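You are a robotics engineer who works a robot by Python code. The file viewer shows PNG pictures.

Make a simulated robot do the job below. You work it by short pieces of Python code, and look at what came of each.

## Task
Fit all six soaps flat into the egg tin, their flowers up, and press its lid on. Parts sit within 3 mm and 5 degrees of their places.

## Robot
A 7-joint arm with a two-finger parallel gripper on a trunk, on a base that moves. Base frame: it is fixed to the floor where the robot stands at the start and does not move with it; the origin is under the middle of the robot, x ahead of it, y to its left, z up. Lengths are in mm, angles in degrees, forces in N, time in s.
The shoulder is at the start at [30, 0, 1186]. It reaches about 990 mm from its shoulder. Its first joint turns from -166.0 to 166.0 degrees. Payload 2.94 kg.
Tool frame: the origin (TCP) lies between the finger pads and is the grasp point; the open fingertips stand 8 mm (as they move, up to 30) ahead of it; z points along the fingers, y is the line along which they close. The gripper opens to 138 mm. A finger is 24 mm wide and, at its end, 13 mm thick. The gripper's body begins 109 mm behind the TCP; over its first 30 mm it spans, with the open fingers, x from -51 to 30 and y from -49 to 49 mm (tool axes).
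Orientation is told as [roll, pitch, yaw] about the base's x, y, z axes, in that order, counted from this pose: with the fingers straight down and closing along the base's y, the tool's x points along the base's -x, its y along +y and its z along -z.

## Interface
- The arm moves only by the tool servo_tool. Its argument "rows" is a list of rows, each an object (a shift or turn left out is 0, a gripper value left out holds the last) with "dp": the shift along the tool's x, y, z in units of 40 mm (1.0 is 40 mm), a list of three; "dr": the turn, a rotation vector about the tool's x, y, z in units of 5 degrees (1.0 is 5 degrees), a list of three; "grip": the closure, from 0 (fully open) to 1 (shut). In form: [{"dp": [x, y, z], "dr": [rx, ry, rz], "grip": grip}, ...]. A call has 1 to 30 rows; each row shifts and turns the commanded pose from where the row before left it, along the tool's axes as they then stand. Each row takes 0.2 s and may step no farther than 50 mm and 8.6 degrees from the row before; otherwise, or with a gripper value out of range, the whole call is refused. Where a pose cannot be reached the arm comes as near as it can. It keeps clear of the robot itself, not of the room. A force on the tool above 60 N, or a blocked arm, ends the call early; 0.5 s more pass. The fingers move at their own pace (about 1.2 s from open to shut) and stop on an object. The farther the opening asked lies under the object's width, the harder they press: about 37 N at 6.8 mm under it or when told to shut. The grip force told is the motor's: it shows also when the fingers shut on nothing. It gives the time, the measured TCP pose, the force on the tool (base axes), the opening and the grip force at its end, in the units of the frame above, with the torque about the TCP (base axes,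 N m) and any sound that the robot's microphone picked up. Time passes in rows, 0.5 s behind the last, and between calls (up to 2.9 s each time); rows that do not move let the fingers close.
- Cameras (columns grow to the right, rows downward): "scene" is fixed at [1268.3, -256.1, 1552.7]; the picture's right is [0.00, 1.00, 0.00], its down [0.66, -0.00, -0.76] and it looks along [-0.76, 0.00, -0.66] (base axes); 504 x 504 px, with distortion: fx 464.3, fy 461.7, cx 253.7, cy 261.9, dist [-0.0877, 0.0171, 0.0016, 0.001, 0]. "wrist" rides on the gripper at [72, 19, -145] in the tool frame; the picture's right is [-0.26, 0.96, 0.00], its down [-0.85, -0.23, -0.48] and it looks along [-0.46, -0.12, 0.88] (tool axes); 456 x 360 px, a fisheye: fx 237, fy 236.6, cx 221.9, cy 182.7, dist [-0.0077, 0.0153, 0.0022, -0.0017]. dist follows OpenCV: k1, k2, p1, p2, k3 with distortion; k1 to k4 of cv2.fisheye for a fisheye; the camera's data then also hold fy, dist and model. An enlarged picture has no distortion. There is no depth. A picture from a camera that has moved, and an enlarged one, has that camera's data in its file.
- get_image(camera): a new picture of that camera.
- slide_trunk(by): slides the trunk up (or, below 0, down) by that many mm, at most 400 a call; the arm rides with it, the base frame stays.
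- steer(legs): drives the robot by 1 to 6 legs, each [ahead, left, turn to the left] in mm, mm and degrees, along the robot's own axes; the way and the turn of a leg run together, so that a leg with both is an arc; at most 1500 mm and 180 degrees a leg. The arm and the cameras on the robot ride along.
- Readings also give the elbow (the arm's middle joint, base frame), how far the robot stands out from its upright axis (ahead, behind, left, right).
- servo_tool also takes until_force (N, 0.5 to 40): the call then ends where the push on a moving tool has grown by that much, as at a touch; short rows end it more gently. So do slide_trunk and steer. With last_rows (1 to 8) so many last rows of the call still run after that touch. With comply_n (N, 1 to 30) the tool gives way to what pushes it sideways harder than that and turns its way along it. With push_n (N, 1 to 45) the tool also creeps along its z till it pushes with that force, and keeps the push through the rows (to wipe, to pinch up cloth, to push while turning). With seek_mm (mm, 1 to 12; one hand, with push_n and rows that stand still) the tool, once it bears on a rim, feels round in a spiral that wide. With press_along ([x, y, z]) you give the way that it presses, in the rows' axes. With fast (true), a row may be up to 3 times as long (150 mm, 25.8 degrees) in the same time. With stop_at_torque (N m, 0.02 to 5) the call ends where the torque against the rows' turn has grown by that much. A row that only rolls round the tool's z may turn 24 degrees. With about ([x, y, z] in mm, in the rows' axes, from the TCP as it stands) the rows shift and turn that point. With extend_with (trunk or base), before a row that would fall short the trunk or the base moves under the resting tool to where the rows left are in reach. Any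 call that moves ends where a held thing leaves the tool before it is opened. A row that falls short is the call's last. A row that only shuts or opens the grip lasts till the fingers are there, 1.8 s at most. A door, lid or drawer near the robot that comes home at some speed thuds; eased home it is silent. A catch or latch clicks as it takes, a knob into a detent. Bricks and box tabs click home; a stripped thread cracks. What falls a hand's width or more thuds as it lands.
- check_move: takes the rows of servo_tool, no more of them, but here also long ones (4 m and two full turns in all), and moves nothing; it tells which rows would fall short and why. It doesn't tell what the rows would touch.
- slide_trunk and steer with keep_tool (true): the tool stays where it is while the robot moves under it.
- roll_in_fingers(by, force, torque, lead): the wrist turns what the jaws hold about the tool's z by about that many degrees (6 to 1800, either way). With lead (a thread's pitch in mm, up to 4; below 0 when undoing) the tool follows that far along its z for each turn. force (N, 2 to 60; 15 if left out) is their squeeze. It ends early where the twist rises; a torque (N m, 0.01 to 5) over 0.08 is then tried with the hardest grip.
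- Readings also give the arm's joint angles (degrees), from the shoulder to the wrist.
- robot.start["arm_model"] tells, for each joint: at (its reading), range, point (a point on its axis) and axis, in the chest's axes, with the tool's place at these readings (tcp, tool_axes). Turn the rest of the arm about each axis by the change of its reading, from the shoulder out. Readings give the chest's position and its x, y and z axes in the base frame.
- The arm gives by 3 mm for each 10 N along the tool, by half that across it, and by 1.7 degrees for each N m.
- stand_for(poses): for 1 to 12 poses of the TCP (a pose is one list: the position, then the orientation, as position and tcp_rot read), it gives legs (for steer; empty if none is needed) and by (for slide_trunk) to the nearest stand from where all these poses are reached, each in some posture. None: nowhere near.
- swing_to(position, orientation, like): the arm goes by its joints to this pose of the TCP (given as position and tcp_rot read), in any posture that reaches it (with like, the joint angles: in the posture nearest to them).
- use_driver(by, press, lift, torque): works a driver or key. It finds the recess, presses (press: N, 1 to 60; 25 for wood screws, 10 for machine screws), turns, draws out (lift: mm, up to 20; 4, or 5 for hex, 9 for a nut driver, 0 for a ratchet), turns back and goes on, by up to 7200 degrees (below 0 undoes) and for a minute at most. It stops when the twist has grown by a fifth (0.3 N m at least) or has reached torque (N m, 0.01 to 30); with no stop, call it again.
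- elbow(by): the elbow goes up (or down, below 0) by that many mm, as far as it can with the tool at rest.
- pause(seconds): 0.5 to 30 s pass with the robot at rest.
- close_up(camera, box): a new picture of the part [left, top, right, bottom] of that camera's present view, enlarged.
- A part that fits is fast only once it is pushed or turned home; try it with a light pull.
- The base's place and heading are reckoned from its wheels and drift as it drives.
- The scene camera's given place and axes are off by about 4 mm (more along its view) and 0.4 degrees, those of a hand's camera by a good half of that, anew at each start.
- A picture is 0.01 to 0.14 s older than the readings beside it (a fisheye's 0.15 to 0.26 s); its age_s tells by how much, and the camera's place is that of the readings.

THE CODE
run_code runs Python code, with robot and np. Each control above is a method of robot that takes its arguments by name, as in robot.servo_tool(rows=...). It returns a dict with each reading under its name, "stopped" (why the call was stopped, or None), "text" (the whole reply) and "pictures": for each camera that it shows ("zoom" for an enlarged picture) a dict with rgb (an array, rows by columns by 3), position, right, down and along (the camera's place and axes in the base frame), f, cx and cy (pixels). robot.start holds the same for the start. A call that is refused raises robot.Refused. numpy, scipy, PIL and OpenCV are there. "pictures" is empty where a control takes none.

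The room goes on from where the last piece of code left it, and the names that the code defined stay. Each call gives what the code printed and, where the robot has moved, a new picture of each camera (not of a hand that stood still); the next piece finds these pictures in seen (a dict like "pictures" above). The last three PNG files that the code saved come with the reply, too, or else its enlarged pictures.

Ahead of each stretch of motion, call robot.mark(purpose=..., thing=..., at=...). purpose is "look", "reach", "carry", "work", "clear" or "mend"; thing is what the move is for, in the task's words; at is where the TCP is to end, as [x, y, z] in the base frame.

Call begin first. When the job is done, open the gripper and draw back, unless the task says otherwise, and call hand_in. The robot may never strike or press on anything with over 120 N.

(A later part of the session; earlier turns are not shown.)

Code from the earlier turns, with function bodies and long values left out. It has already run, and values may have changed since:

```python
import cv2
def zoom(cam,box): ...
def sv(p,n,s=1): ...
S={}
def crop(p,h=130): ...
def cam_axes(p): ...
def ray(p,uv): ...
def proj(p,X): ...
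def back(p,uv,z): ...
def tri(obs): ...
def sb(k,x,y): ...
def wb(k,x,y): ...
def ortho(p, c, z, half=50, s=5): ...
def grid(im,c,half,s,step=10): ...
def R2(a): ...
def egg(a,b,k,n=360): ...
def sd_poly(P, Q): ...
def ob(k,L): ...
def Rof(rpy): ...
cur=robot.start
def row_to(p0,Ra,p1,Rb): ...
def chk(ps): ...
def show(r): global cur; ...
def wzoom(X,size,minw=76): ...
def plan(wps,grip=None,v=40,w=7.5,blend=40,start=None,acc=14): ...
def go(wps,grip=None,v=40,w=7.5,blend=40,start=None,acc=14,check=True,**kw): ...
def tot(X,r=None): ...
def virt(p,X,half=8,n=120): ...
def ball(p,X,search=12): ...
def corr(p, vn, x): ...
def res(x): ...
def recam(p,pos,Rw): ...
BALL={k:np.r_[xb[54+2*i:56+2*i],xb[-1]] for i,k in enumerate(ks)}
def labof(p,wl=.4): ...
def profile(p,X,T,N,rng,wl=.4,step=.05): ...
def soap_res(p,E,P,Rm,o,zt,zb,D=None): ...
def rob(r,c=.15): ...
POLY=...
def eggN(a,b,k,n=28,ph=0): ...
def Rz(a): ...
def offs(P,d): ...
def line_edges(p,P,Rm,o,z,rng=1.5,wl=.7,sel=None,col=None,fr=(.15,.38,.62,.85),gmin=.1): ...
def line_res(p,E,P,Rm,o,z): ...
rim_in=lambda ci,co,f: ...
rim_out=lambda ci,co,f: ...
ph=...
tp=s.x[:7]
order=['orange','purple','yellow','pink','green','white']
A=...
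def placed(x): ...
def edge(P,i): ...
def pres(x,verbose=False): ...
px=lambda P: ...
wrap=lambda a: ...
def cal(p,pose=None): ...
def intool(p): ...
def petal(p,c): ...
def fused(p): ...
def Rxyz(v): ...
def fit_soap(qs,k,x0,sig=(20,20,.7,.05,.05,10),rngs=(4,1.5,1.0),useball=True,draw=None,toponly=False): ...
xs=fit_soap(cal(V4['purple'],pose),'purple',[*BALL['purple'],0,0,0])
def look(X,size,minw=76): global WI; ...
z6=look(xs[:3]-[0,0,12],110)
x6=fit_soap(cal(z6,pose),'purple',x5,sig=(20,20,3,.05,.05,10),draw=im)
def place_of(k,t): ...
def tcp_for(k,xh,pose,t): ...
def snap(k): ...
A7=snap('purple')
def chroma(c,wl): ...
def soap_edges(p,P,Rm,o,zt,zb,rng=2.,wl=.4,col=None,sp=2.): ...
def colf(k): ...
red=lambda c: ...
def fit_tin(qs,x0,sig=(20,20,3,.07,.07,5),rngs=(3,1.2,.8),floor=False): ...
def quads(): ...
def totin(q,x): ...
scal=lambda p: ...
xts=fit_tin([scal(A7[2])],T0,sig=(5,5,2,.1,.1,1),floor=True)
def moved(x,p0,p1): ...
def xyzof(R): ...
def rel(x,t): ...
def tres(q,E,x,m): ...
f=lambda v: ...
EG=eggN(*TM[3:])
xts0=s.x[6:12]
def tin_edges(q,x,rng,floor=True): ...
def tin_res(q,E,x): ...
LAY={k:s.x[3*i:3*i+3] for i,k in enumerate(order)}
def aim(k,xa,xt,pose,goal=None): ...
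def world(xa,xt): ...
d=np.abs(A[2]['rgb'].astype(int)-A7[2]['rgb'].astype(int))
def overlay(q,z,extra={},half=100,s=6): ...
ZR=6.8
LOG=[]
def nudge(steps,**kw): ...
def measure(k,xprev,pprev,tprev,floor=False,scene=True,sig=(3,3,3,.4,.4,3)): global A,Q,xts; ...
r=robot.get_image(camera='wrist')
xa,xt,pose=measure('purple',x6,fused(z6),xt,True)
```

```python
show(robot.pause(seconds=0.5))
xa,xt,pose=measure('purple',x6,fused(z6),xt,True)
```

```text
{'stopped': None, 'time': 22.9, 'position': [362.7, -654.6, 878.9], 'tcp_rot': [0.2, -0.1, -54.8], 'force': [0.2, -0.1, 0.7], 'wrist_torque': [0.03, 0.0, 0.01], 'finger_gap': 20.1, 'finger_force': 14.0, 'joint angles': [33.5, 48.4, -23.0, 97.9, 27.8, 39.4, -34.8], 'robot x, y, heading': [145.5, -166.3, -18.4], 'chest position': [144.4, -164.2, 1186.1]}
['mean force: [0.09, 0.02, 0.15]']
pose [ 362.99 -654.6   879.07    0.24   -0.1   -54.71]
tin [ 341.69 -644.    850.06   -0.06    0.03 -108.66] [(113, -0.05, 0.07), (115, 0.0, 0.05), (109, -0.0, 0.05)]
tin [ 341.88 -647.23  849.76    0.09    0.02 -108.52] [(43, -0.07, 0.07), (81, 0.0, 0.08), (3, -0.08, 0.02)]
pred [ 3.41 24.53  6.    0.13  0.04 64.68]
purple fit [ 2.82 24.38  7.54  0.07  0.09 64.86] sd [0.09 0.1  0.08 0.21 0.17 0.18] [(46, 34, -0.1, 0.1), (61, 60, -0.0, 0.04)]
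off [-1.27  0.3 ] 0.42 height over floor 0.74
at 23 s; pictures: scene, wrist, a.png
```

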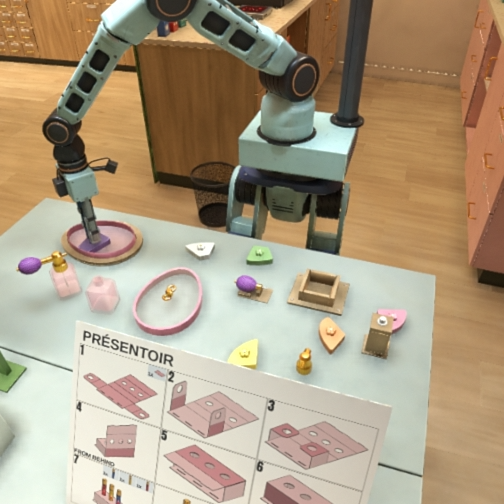

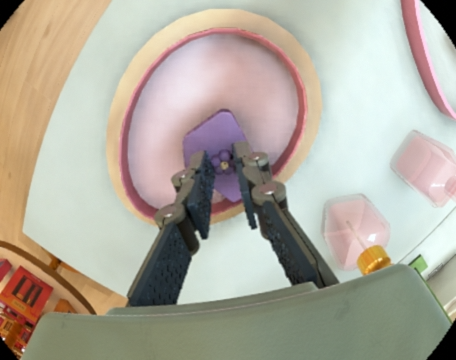

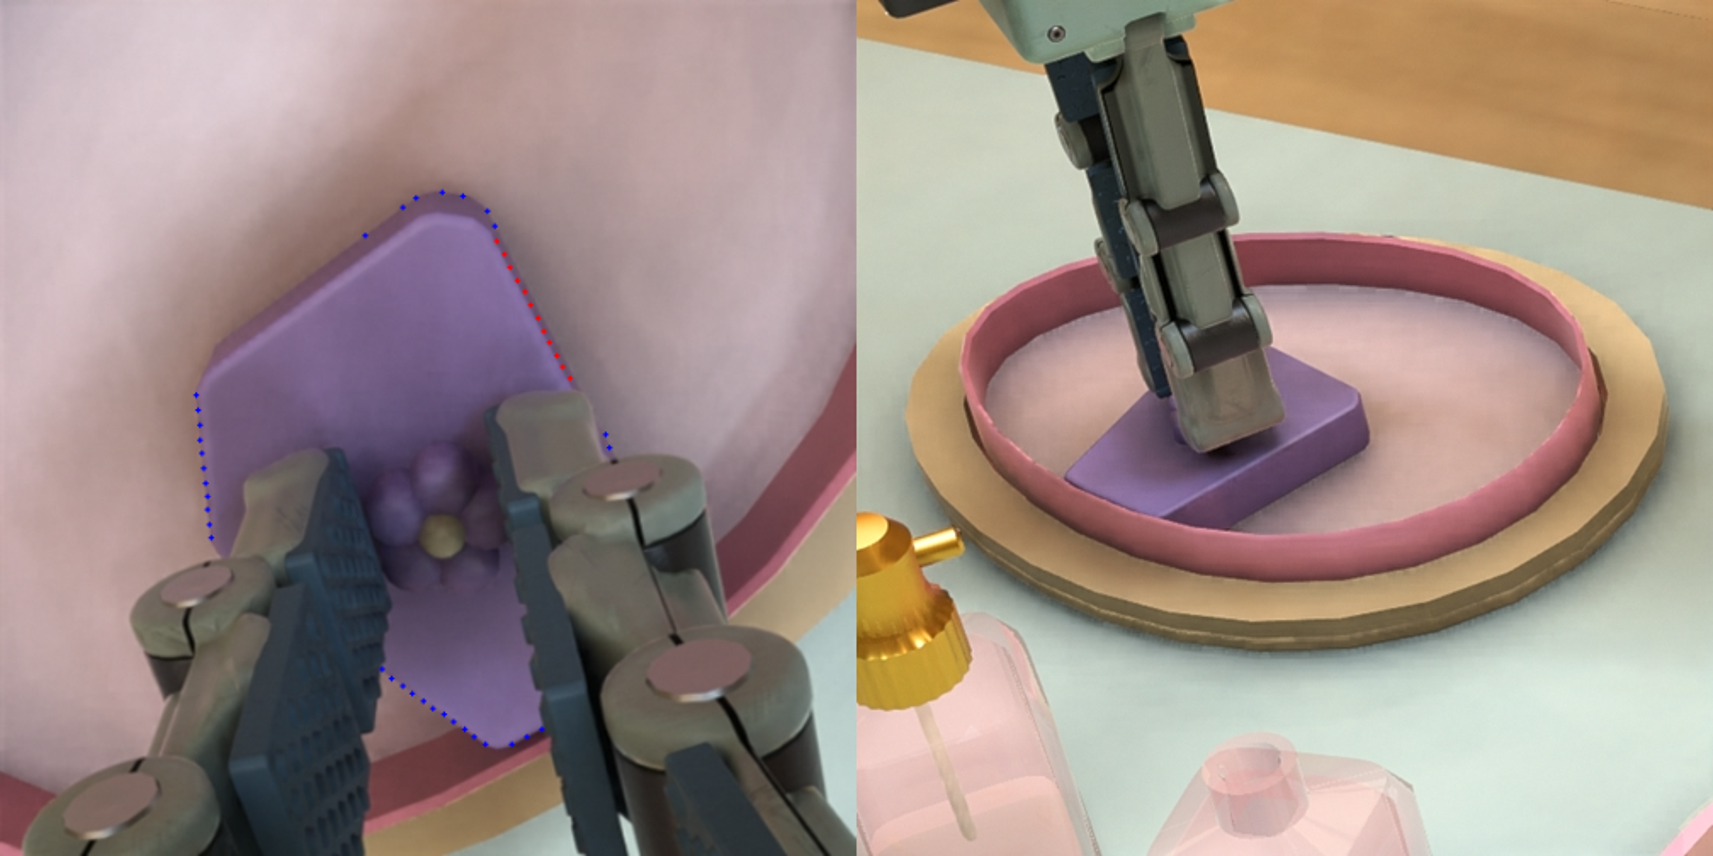

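```python
r=nudge([(.6,-.05,-.15,-.2),(.55,-.05,-.35,-.2),(0,0,0,0),(0,0,0,0)])
xa,xt,pose=measure('purple',x6,fused(z6),xt,True)
```

```text
{'stopped': None, 'time': 23.8, 'position': [361.4, -656.5, 878.4], 'tcp_rot': [0.3, -0.1, -54.8], 'force': [-0.5, -0.7, 0.3], 'wrist_torque': [0.01, -0.02, 0.0], 'finger_gap': 20.1, 'finger_force': 13.8, 'joint angles': [33.7, 48.5, -23.0, 97.7, 27.8, 39.5, -35.0], 'robot x, y, heading': [145.5, -166.3, -18.4], 'chest position': [144.4, -164.2, 1186.1]}
['mean force: [0.07, 0.18, 0.34]', "joints allow a turn about the tool's z of: [230.0, -200.0]"]
pose [ 361.97 -656.84  878.63    0.3    -0.16  -54.8 ]
tin [ 341.66 -645.24  849.63   -0.06    0.01 -108.75] [(114, -0.03, 0.09), (114, -0.0, 0.05), (117, -0.0, 0.05)]
tin [ 341.88 -647.24  849.76    0.09    0.02 -108.53] [(43, -0.05, 0.08), (82, -0.01, 0.07), (3, -0.01, 0.12)]
pred [ 4.64 23.95  5.99  0.19  0.05 64.68]
purple fit [ 4.03 23.69  7.52  0.19  0.07 64.97] sd [0.09 0.1  0.08 0.21 0.17 0.18] [(46, 38, -0.15, 0.15), (62, 60, -0.0, 0.05)]
off [-0.06 -0.38] 0.53 height over floor 0.72
at 24 s; pictures: scene, wrist, a.png
```

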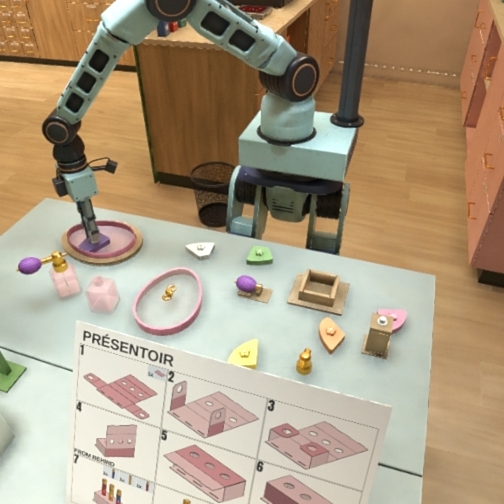

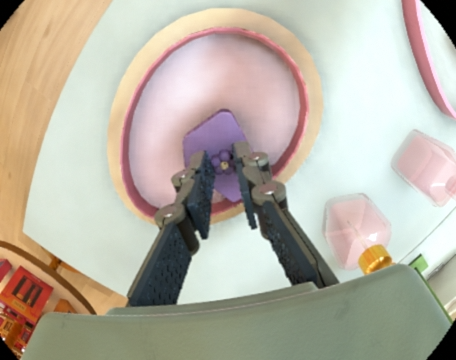

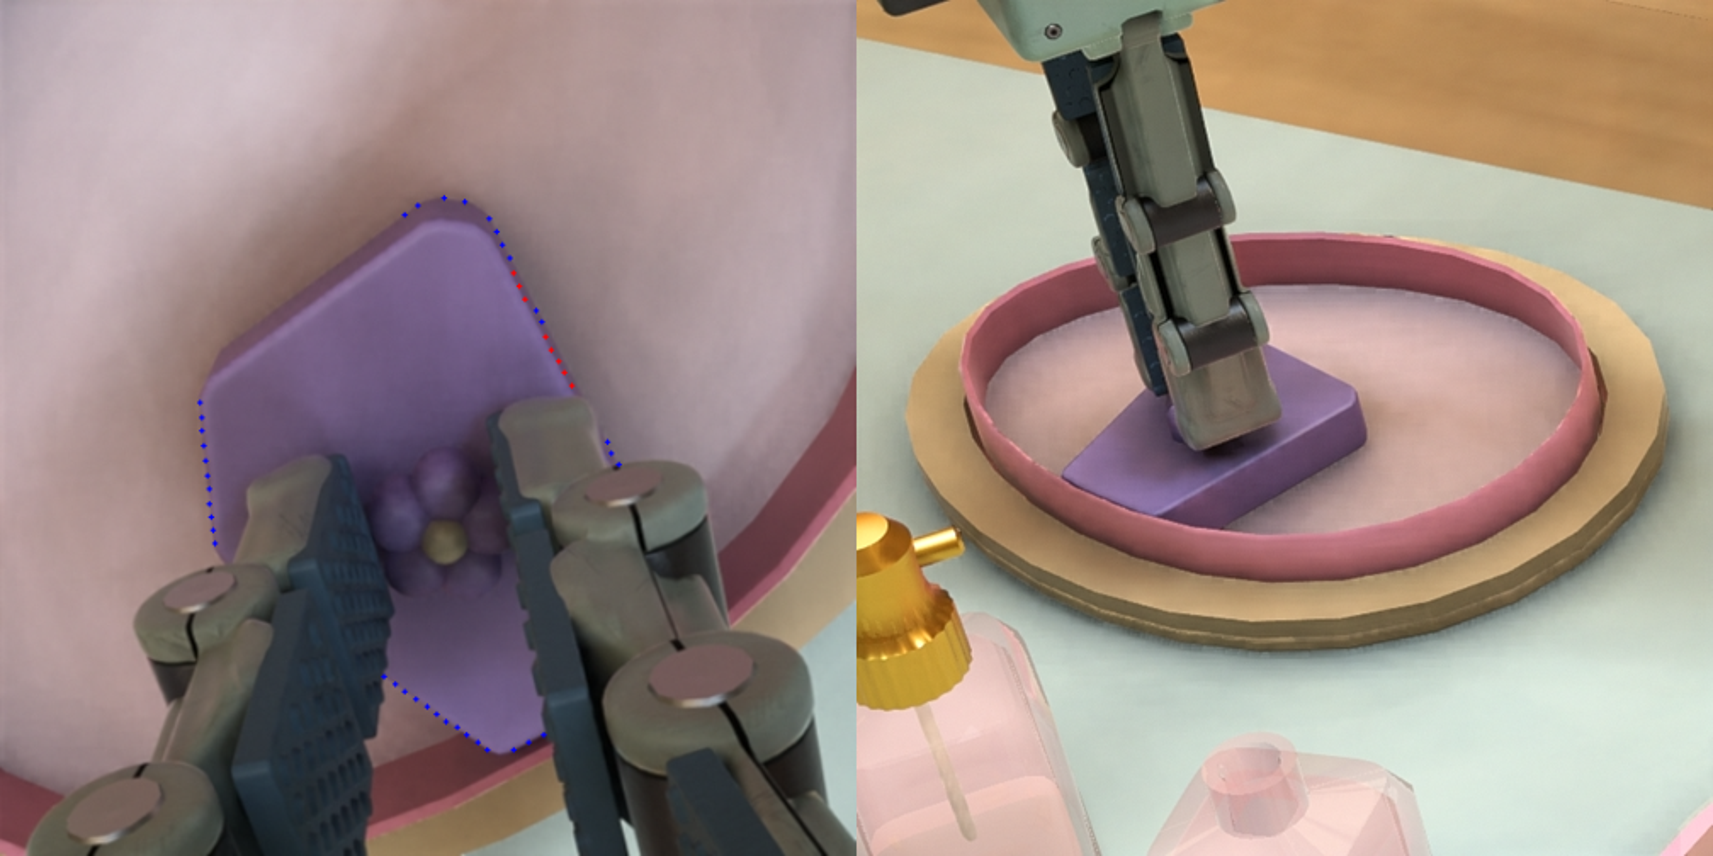

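```python
ZR=7.5;tp[:4]=[341.7,-644.4,849.4,-108.65]
def go(wps,grip=None,v=40,w=7.5,blend=40,start=None,acc=14,check=True,pre=(),still=2,**kw):
    rows=list(pre)+plan(wps,grip,v,w,blend,start,acc)+[{'dp':[0,0,0]}]*still;assert len(rows)<=30,len(rows)
    if check:
        t=robot.check_move(rows=rows)['text'];assert t.startswith('every'),t
    r=robot.servo_tool(rows=rows,**kw);show(r);return r
def release_to(kprev,k,pyaw,zc=950,w=7.5):
    global pose,xs
    robot.mark(purpose='clear',thing=kprev+' soap',at=[float(v) for v in pose[:3]])
    show(robot.servo_tool(rows=[{'grip':0.77}]))
    yaw=wrap(pyaw-wrap(LAY[k][2]+tp[3]));b=BALL[k]
    robot.mark(purpose='reach',thing=k+' soap',at=[float(b[0]),float(b[1]),870.])
    go([[pose[0],pose[1],zc,pose[5]],[b[0],b[1],zc,yaw],[b[0],b[1],898,yaw]],v=45,w=w,acc=14,blend=50,start=pose)
    z=look(b-[0,0,14],115);pose=fused(z);print(pose);im=z['rgb'].copy()
    xs=fit_soap(cal(z,pose),k,[b[0],b[1],848,0,0,0],sig=(20,20,.7,.05,.05,10),draw=im)
    sv(np.hstack([cv2.resize(im,(504,504)),zoom('scene',[56,196,148,288])['rgb']]),'a.png',1.7)
    return yaw
yaw=release_to('purple','orange',-54.65)
```

```text
{'stopped': None, 'time': 24.6, 'position': [361.4, -656.6, 878.3], 'tcp_rot': [0.3, -0.1, -55.2], 'force': [-0.5, -0.4, -0.2], 'wrist_torque': [-0.01, -0.03, -0.01], 'finger_gap': 31.6, 'finger_force': 0.0, 'joint angles': [33.6, 48.5, -23.1, 97.7, 27.9, 39.5, -34.5], 'robot x, y, heading': [145.5, -166.3, -18.4], 'chest position': [144.4, -164.2, 1186.1]}
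['mean force: [-0.04, -0.14, -0.11]', "joints allow a turn about the tool's z of: [230.0, -200.0]"]
{'stopped': None, 'time': 28.9, 'position': [656.2, -105.7, 894.6], 'tcp_rot': [-0.3, 0.0, -74.9], 'force': [0.8, 0.2, 0.4], 'wrist_torque': [-0.03, 0.0, -0.01], 'finger_gap': 31.6, 'finger_force': 0.2, 'joint angles': [-46.8, 44.5, -26.6, 104.0, 29.9, 38.9, 59.6], 'robot x, y, heading': [145.5, -166.3, -18.4], 'chest position': [144.3, -164.2, 1185.9]}
['mean force: [0.18, -0.28, -0.58]', "joints allow a turn about the tool's z of: [140.0, -300.0]"]
[ 657.3  -105.42  895.67   -0.3    -0.09  -74.9 ]
orange fit [ 656.62 -104.05  849.66    0.     -0.     -0.08] sd [0.06 0.09 0.25 0.05 0.05 0.12] [(73, 73, 0.05, 0.05)]
at 29 s; pictures: scene, wrist, a.png
```

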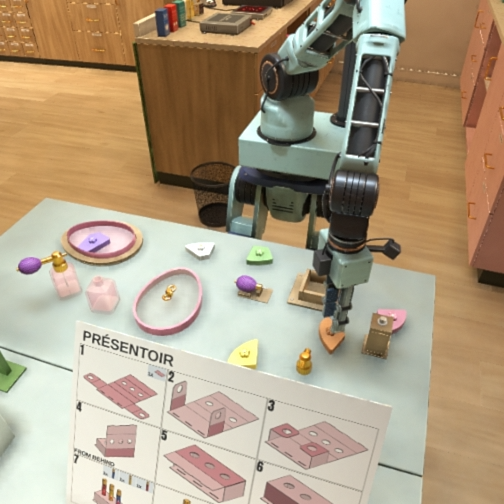

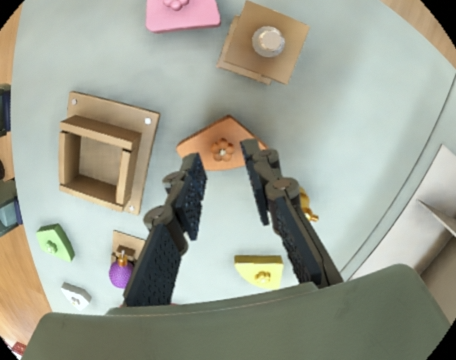

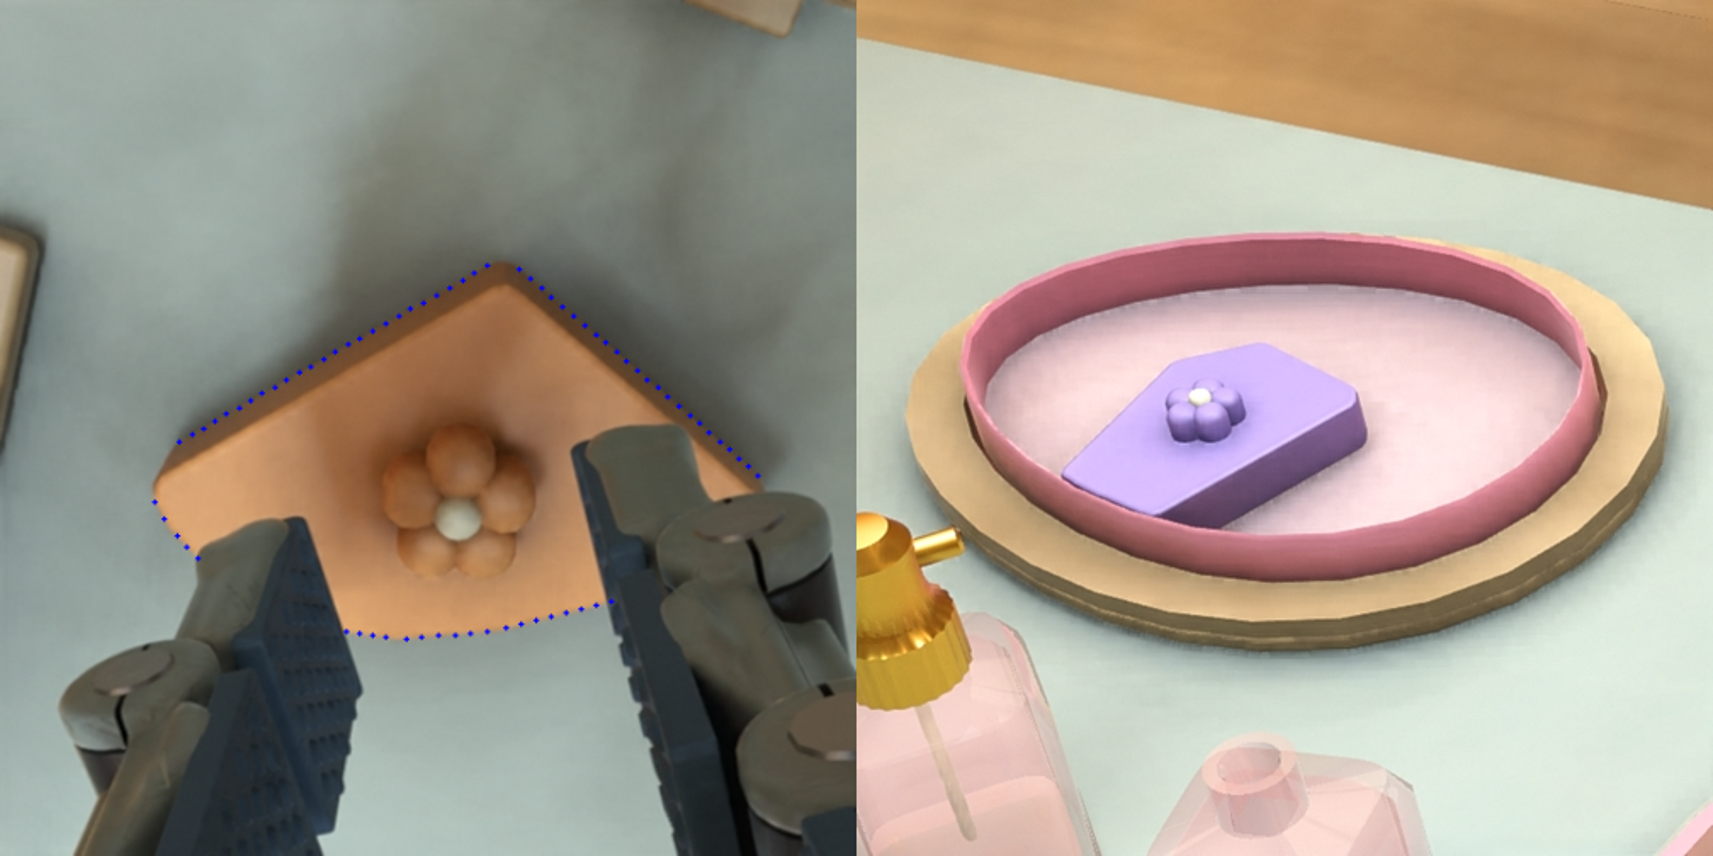

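```python
def grasp(k,yaw):
    global pose,xh,ph
    tgt=[xs[0],xs[1],xs[2]+22.3,yaw+xs[5]]
    r=go([[tgt[0],tgt[1],tgt[2]+12,tgt[3]],tgt],v=5,w=1.2,acc=3,blend=6,start=pose,until_force=3,still=1)
    assert r['stopped'] is None
    z=look(xs[:3]-[0,0,12],110);pose=fused(z)
    x=fit_soap(cal(z,pose),k,xs,sig=(20,20,.7,.05,.05,10));bt=(x[:3]-pose[:3])@Rof(pose[3:]);print('ball in tool',bt)
    assert abs(bt[0])<3 and abs(bt[1])<2 and bt[2]<24.3
    r=robot.servo_tool(rows=[{'grip':0.885},{'dp':[0,0,0]}]);show(r)
    assert 18<r['finger_gap']<22 and r['finger_force']>8
    z=look(xs[:3]-[0,0,12],110);pose=fused(z);im=z['rgb'].copy()
    xh=fit_soap(cal(z,pose),k,x,sig=(20,20,.3,.05,.05,10),draw=im);ph=pose.copy();sv(im,'b.png',1.5)
    print('ball in tool',(xh[:3]-pose[:3])@Rof(pose[3:]))
def place_of(k,t): return np.r_[t[:2]+R2(t[3])@LAY[k][:2],t[2]+ZR,wrap(LAY[k][2]+t[3])]
def carry(k,zc=965,h=25,w=7.5):
    global xa,xt,pose
    g=tcp_for(k,xh,ph,tp);print(g)
    robot.mark(purpose='carry',thing=k+' soap',at=[float(v) for v in g[:3]])
    r=go([[ph[0],ph[1],zc,ph[5]],[g[0],g[1],zc,g[3]],[g[0],g[1],g[2]+h,g[3]]],v=44,w=w,acc=12,blend=45,start=ph)
    xa,xt,pose=measure(k,xh,ph,xt,False)
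grasp('orange',yaw)
carry('orange')
```

```text
{'stopped': None, 'time': 30.5, 'position': [657.5, -105.6, 869.6], 'tcp_rot': [-0.4, -0.1, -74.4], 'force': [0.4, -0.5, -0.9], 'wrist_torque': [0.0, 0.03, 0.03], 'finger_gap': 31.6, 'finger_force': 0.1, 'joint angles': [-45.3, 47.2, -24.7, 103.8, 31.1, 36.2, 58.1], 'robot x, y, heading': [145.5, -166.3, -18.4], 'chest position': [144.4, -164.2, 1185.9]}
["joints allow a turn about the tool's z of: [140.0, -300.0]"]
orange fit [ 657.31 -103.89  848.21    0.     -0.01   -0.12] sd [0.06 0.09 0.24 0.05 0.05 0.14] [(64, 64, -0.01, 0.01)]
ball in tool [ 2.17  0.53 21.78]
{'stopped': None, 'time': 31.8, 'position': [656.5, -106.0, 870.1], 'tcp_rot': [0.0, -0.1, -74.4], 'force': [0.1, -0.4, -0.5], 'wrist_torque': [0.0, -0.02, -0.03], 'finger_gap': 19.6, 'finger_force': 14.2, 'joint angles': [-45.4, 47.0, -24.6, 104.1, 31.2, 35.8, 58.0], 'robot x, y, heading': [145.5, -166.3, -18.4], 'chest position': [144.4, -164.2, 1185.9]}
['mean force: [-0.02, 0.0, -0.09]', "joints allow a turn about the tool's z of: [140.0, -300.0]"]
orange fit [ 656.65 -104.21  848.46    0.01   -0.     -0.03] sd [0.06 0.08 0.2  0.05 0.05 0.12] [(69, 66, 0.03, 0.04)]
ball in tool [ 1.19  0.62 21.86]
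[ 338.87 -705.29  878.77  -54.57]
{'stopped': None, 'time': 36.7, 'position': [338.8, -705.4, 901.6], 'tcp_rot': [-0.1, -0.1, -54.5], 'force': [-0.2, 0.1, -0.4], 'wrist_torque': [-0.03, -0.02, 0.02], 'finger_gap': 19.6, 'finger_force': 13.8, 'joint angles': [37.3, 50.7, -25.3, 88.5, 26.8, 46.9, -36.7], 'robot x, y, heading': [145.5, -166.3, -18.4], 'chest position': [144.4, -164.1, 1185.4]}
['mean force: [-0.28, 0.35, -0.3]', "joints allow a turn about the tool's z of: [230.0, -190.0]"]
pose [ 338.83 -705.51  901.59   -0.08   -0.04  -54.53]
tin [ 341.74 -645.15  850.27    0.     -0.01 -108.72] [(101, -0.0, 0.1), (106, 0.0, 0.06)]
tin [ 341.9  -647.36  849.76    0.08    0.03 -108.43] [(34, -0.03, 0.08), (72, 0.03, 0.09)]
pred [ 56.93  16.    29.45  -0.09  -0.   128.55]
orange fit [ 56.63  15.8   30.22  -0.24  -0.15 128.43] sd [0.11 0.08 0.12 0.25 0.26 0.14] [(58, 55, -0.06, 0.06), (64, 56, 0.0, 0.15)]
off [-0.8  -0.41] -0.0 height over floor 22.72
at 37 s; pictures: scene, wrist, b.png, a.png
```

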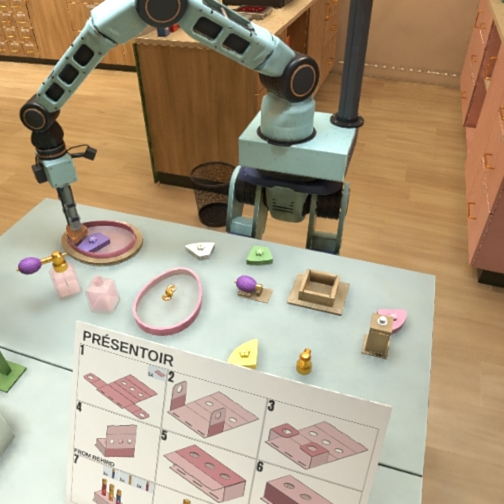

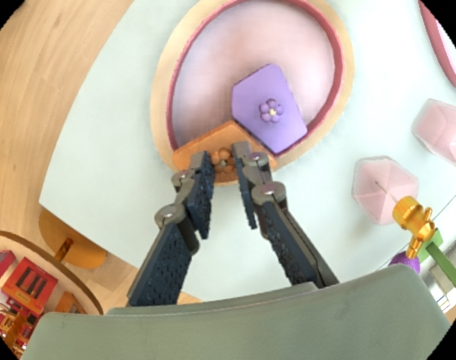

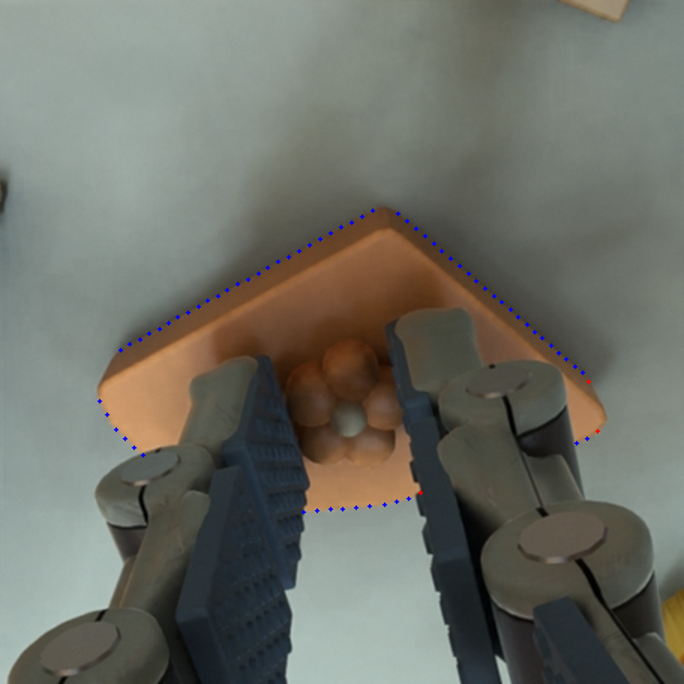

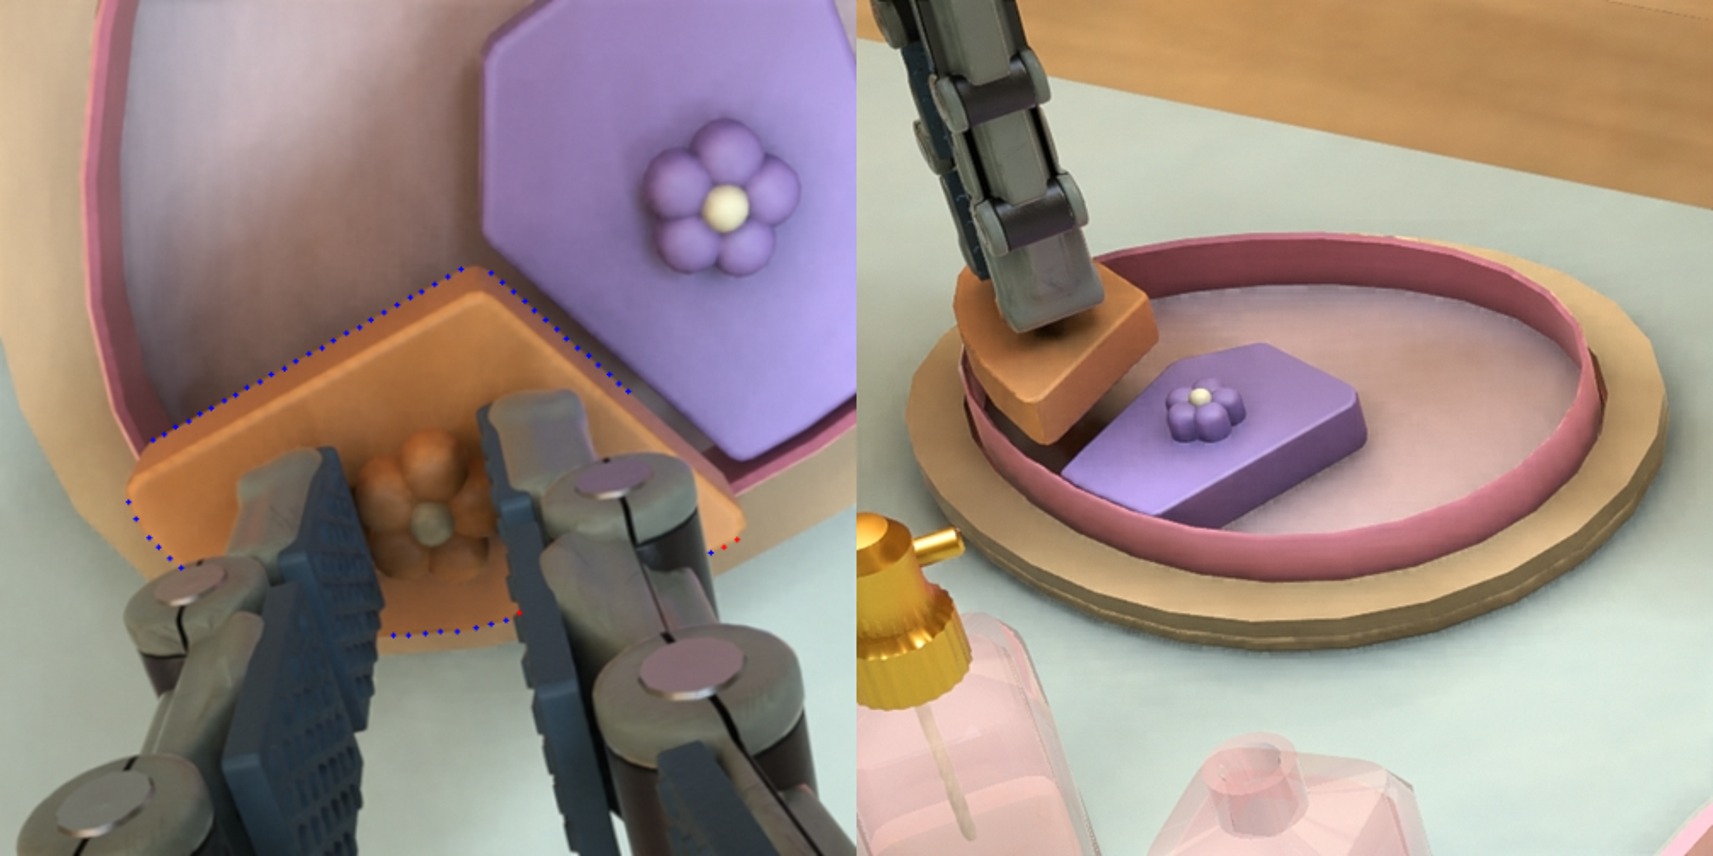

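```python
IN={'purple':np.r_[LAY['purple'][:2],ZR,0,0,LAY['purple'][2]]}
def survey(keys=None):
    for k in keys or list(IN):
        z=wzoom(world(IN[k],xt)[:3]-[0,0,9],105)
        try:
            x=fit_soap([totin(cal(z,pose),xt)],k,IN[k]*[1,1,0,0,0,1]+[0,0,ZR,0,0,0],sig=(3,3,.05,.02,.02,3),rngs=(1.3,.8),toponly=True);IN[k]=x
            print('   ',k,'off',x[:2]-LAY[k][:2],round(wrap(x[5]-LAY[k][2]),2))
        except Exception as ex: print(k,'not seen',ex)
def outline(k,x):
    P=offs(POLY[k],-2.);Qs=np.array([P[i]+f_*(P[(i+1)%len(P)]-P[i]) for i in range(len(P)) for f_ in np.linspace(0,1,12)[:-1]]);return Qs@R2(x[5]).T+x[:2]
def clear(k,x):
    O=outline(k,x);print('clearances',k,'wall',round(-sd_poly(EG,O).max()-2,2),{j:round(float(min(sd_poly(outline(j,IN[j]),O).min(),sd_poly(O,outline(j,IN[j])).min())-4),2) for j in IN if j!=k})
survey();clear('orange',xa)
def lower(k,entry=(0,0),final=(0,0),dy=0,end=0.,**kw):
    global xa,xt,pose
    o=xa[:2]-LAY[k][:2];h=xa[2]-ZR;a=wrap(xa[5]-LAY[k][2])-dy
    H=[h,(h+19)/2,19]+list(np.linspace(19,end+1.2,7)[1:])+[end] if h>20.5 else [h,h-.5]+list(np.linspace(h-.5,end+1.2,7)[1:])+[end]
    he=min(19,h-.5)
    P=np.array([[np.interp(u,[end+1.2,10,he,h],[final[j],entry[j],entry[j],o[j]]) for j in(0,1)]+[u,np.interp(u,[he,h],[0,a])] for u in H])
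    r=nudge(list(np.diff(P,axis=0))+[(0,0,0,0)]*2,**({'until_force':4}|kw))
    if r['stopped']: show(robot.pause(seconds=.5))
    xa,xt,pose=measure(k,xh,ph,xt,False);clear(k,xa)
lower('orange',(-.45,-.5),(0,0),end=.3)
```

```text
purple fit [ 3.75 23.68  7.49  0.    0.   64.38] sd [0.04 0.08 0.05 0.02 0.02 0.13] [(73, 72, -0.06, 0.06)]
    purple off [-0.34 -0.39] -0.06
clearances orange wall 0.68 {'purple': 1.05}
{'stopped': None, 'time': 39.1, 'position': [340.1, -706.6, 879.5], 'tcp_rot': [-0.1, 0.0, -54.5], 'force': [-0.4, 1.0, -0.3], 'wrist_torque': [0.01, 0.0, 0.0], 'finger_gap': 19.6, 'finger_force': 14.6, 'joint angles': [37.9, 53.0, -24.3, 87.9, 27.5, 45.2, -36.9], 'robot x, y, heading': [145.5, -166.3, -18.4], 'chest position': [144.4, -164.2, 1185.4]}
['mean force: [-0.18, 0.41, -0.01]', "joints allow a turn about the tool's z of: [230.0, -190.0]"]
pose [ 339.96 -706.57  880.03   -0.07    0.02  -54.52]
tin [ 341.47 -645.55  848.79    0.     -0.02 -108.61] [(111, -0.05, 0.06), (111, 0.0, 0.05)]
tin [ 342.02 -647.43  849.76    0.08    0.03 -108.44] [(33, -0.07, 0.07), (65, 0.0, 0.08)]
pred [ 57.12  17.43   9.38  -0.14   0.04 128.45]
orange fit [ 56.87  17.27  10.    -0.09  -0.   128.55] sd [0.11 0.11 0.12 0.29 0.27 0.17] [(46, 44, 0.0, 0.01), (26, 26, -0.0, 0.05)]
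off [-0.56  1.06] 0.11 height over floor 2.5
clearances orange wall -0.73 {'purple': 1.26}
at 39 s; pictures: scene, wrist, a.png
```

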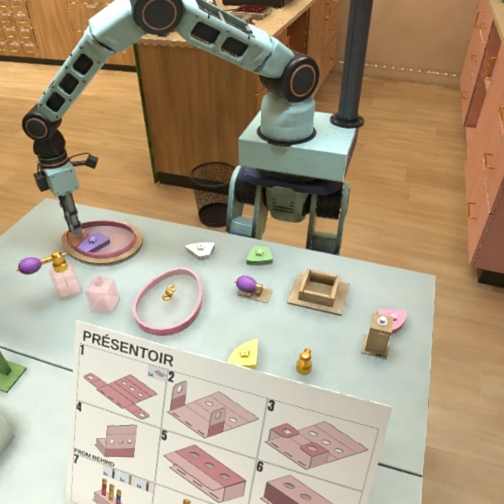

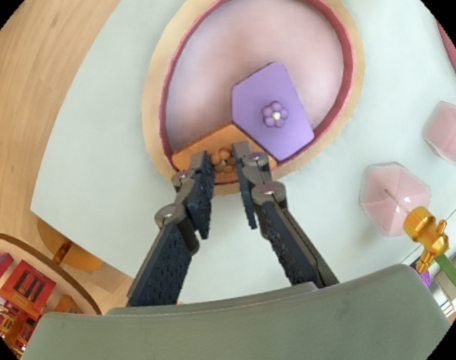

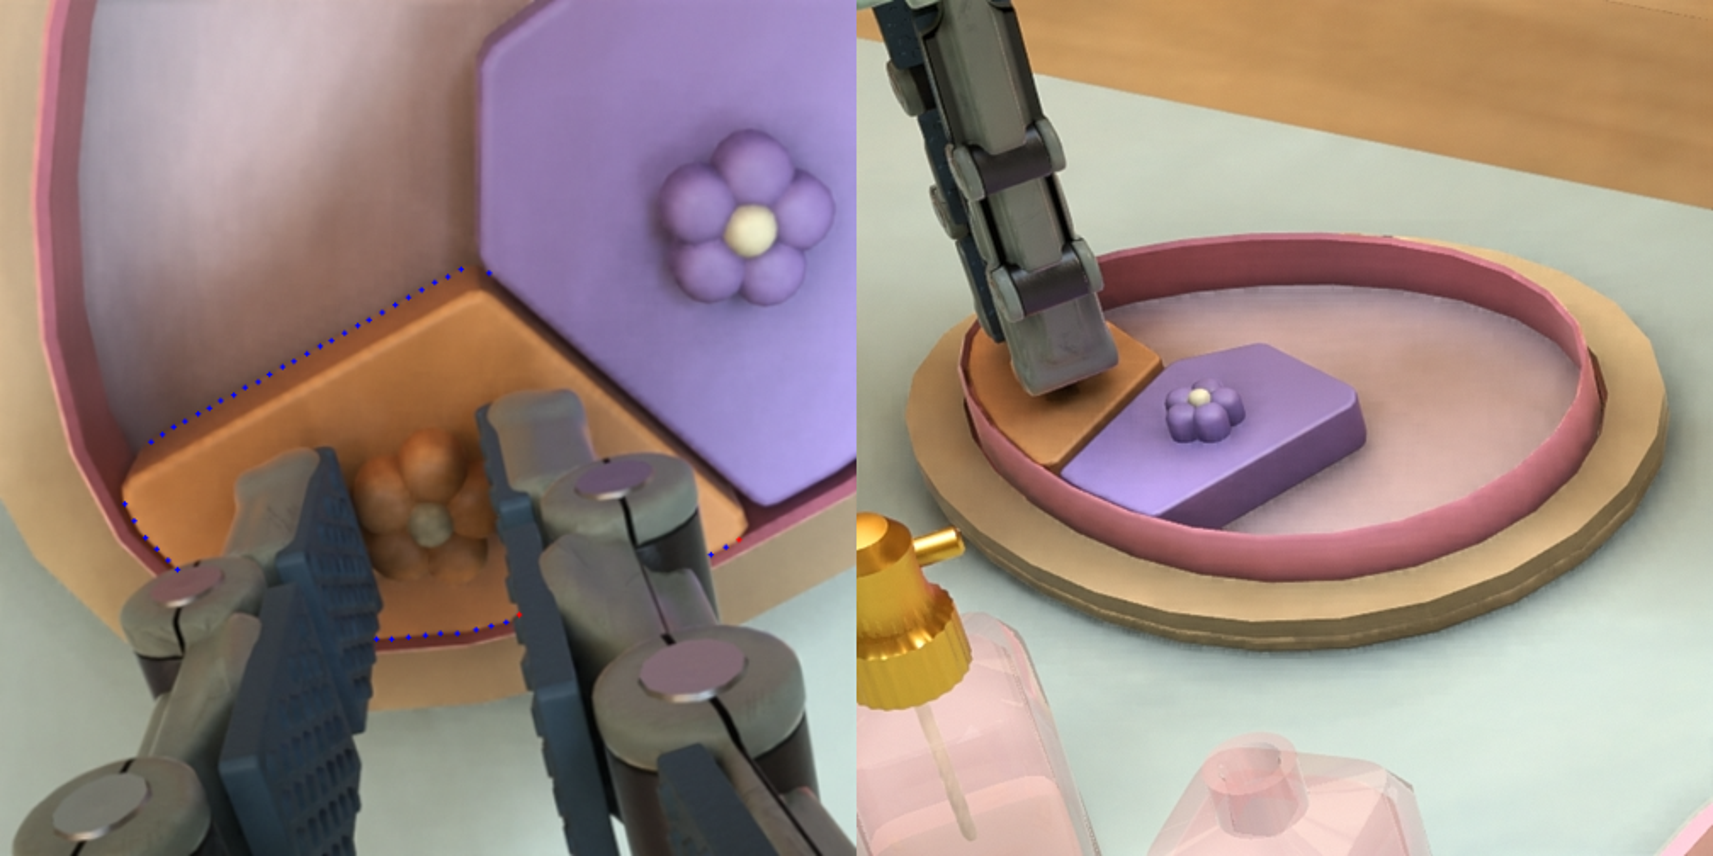

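```python
r=nudge([(.1,-.3,-1.3,0),(0,-.1,-1.,0),(0,0,0,0),(0,0,0,0)],until_force=4)
xa,xt,pose=measure('orange',xh,ph,xt,False);survey();clear('orange',xa)
```

```text
{'stopped': None, 'time': 40.1, 'position': [339.5, -706.1, 878.5], 'tcp_rot': [0.0, -0.1, -54.5], 'force': [0.0, 0.1, 1.2], 'wrist_torque': [0.04, -0.04, -0.01], 'finger_gap': 19.6, 'finger_force': 14.1, 'joint angles': [38.1, 53.2, -24.2, 87.9, 27.6, 45.0, -37.1], 'robot x, y, heading': [145.5, -166.3, -18.4], 'chest position': [144.3, -164.1, 1185.4]}
['mean force: [-0.08, 0.54, 1.41]', "joints allow a turn about the tool's z of: [230.0, -190.0]"]
pose [ 339.67 -706.21  878.4    -0.01   -0.01  -54.49]
tin [ 341.18 -645.13  849.12    0.     -0.02 -108.65] [(111, -0.06, 0.06), (112, -0.0, 0.05)]
tin [ 342.05 -647.44  849.76    0.08    0.03 -108.44] [(33, -0.06, 0.05), (65, -0.0, 0.07)]
pred [ 57.16  17.49   7.43  -0.09   0.06 128.51]
orange fit [ 56.88  17.38   8.03   0.07   0.02 128.69] sd [0.12 0.11 0.12 0.29 0.28 0.17] [(49, 43, -0.05, 0.05), (23, 17, -0.02, 0.07)]
off [-0.54  1.17] 0.26 height over floor 0.53
purple fit [ 3.79 23.7   7.49  0.    0.   64.43] sd [0.04 0.08 0.05 0.02 0.02 0.12] [(73, 73, -0.05, 0.05)]
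    purple off [-0.31 -0.37] -0.0
clearances orange wall -0.75 {'purple': 1.18}
at 40 s; pictures: scene, wrist, a.png
```

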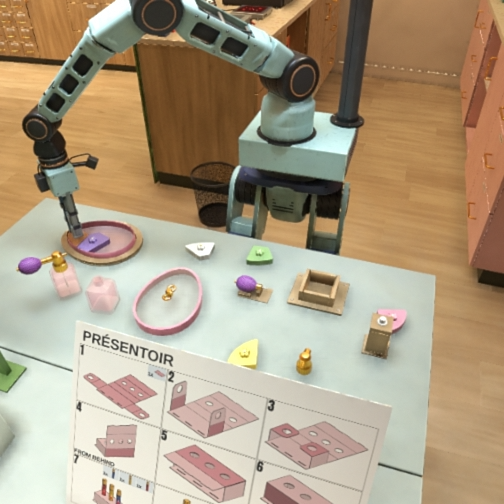

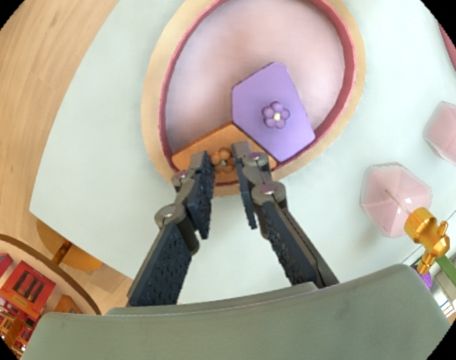

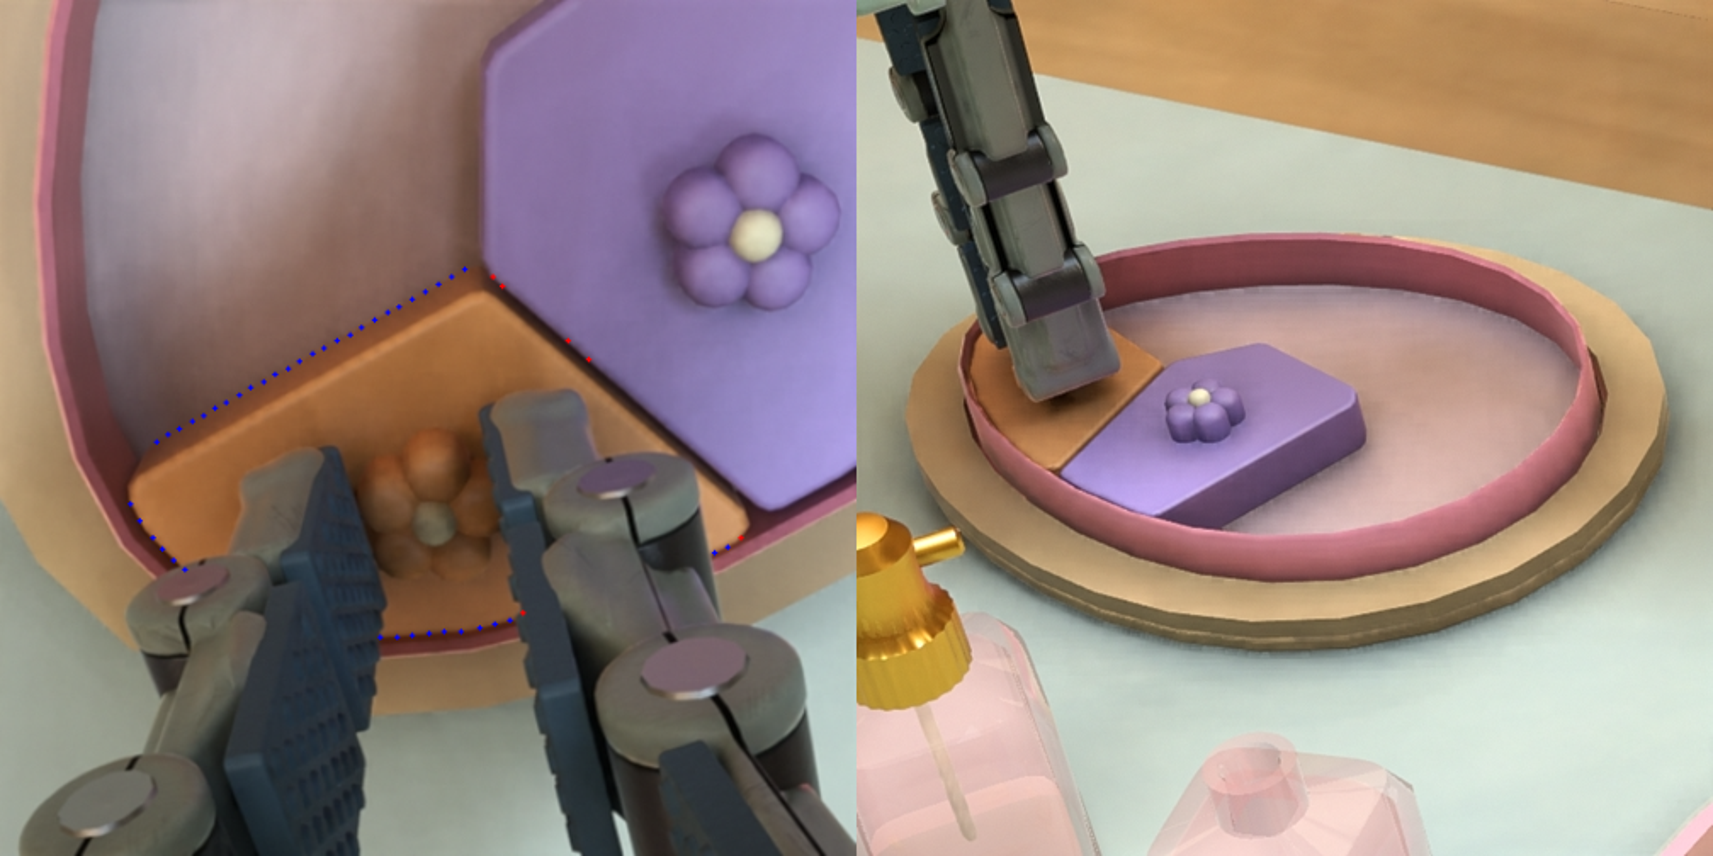

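```python
IN['orange']=xa.copy()
yaw=release_to('orange','white',-54.65,zc=925)
```

```text
{'stopped': None, 'time': 40.7, 'position': [339.7, -705.5, 877.5], 'tcp_rot': [0.0, -0.1, -54.5], 'force': [0.1, -0.2, 0.5], 'wrist_torque': [-0.02, 0.01, 0.01], 'finger_gap': 31.4, 'finger_force': 0.0, 'joint angles': [38.1, 53.3, -24.1, 87.9, 27.7, 44.9, -37.1], 'robot x, y, heading': [145.5, -166.3, -18.4], 'chest position': [144.4, -164.2, 1185.4]}
['mean force: [-0.03, -0.18, 0.73]', "joints allow a turn about the tool's z of: [230.0, -190.0]"]
{'stopped': None, 'time': 43.6, 'position': [384.1, -388.2, 896.3], 'tcp_rot': [0.1, 0.2, -59.1], 'force': [0.3, 0.4, -0.5], 'wrist_torque': [-0.02, 0.02, 0.01], 'finger_gap': 31.4, 'finger_force': 0.0, 'joint angles': [6.5, 26.6, -22.4, 141.0, 35.4, 17.3, -19.9], 'robot x, y, heading': [145.5, -166.3, -18.4], 'chest position': [144.4, -164.1, 1186.1]}
['mean force: [0.04, 0.02, -0.33]', "joints allow a turn about the tool's z of: [230.0, -250.0]"]
[ 384.53 -388.2   896.5     0.07    0.17  -59.09]
white fit [ 385.15 -384.62  849.05   -0.01   -0.      0.08] sd [0.07 0.22 0.43 0.05 0.05 0.21] [(53, 42, 0.04, 0.05)]
at 44 s; pictures: scene, wrist, a.png
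```

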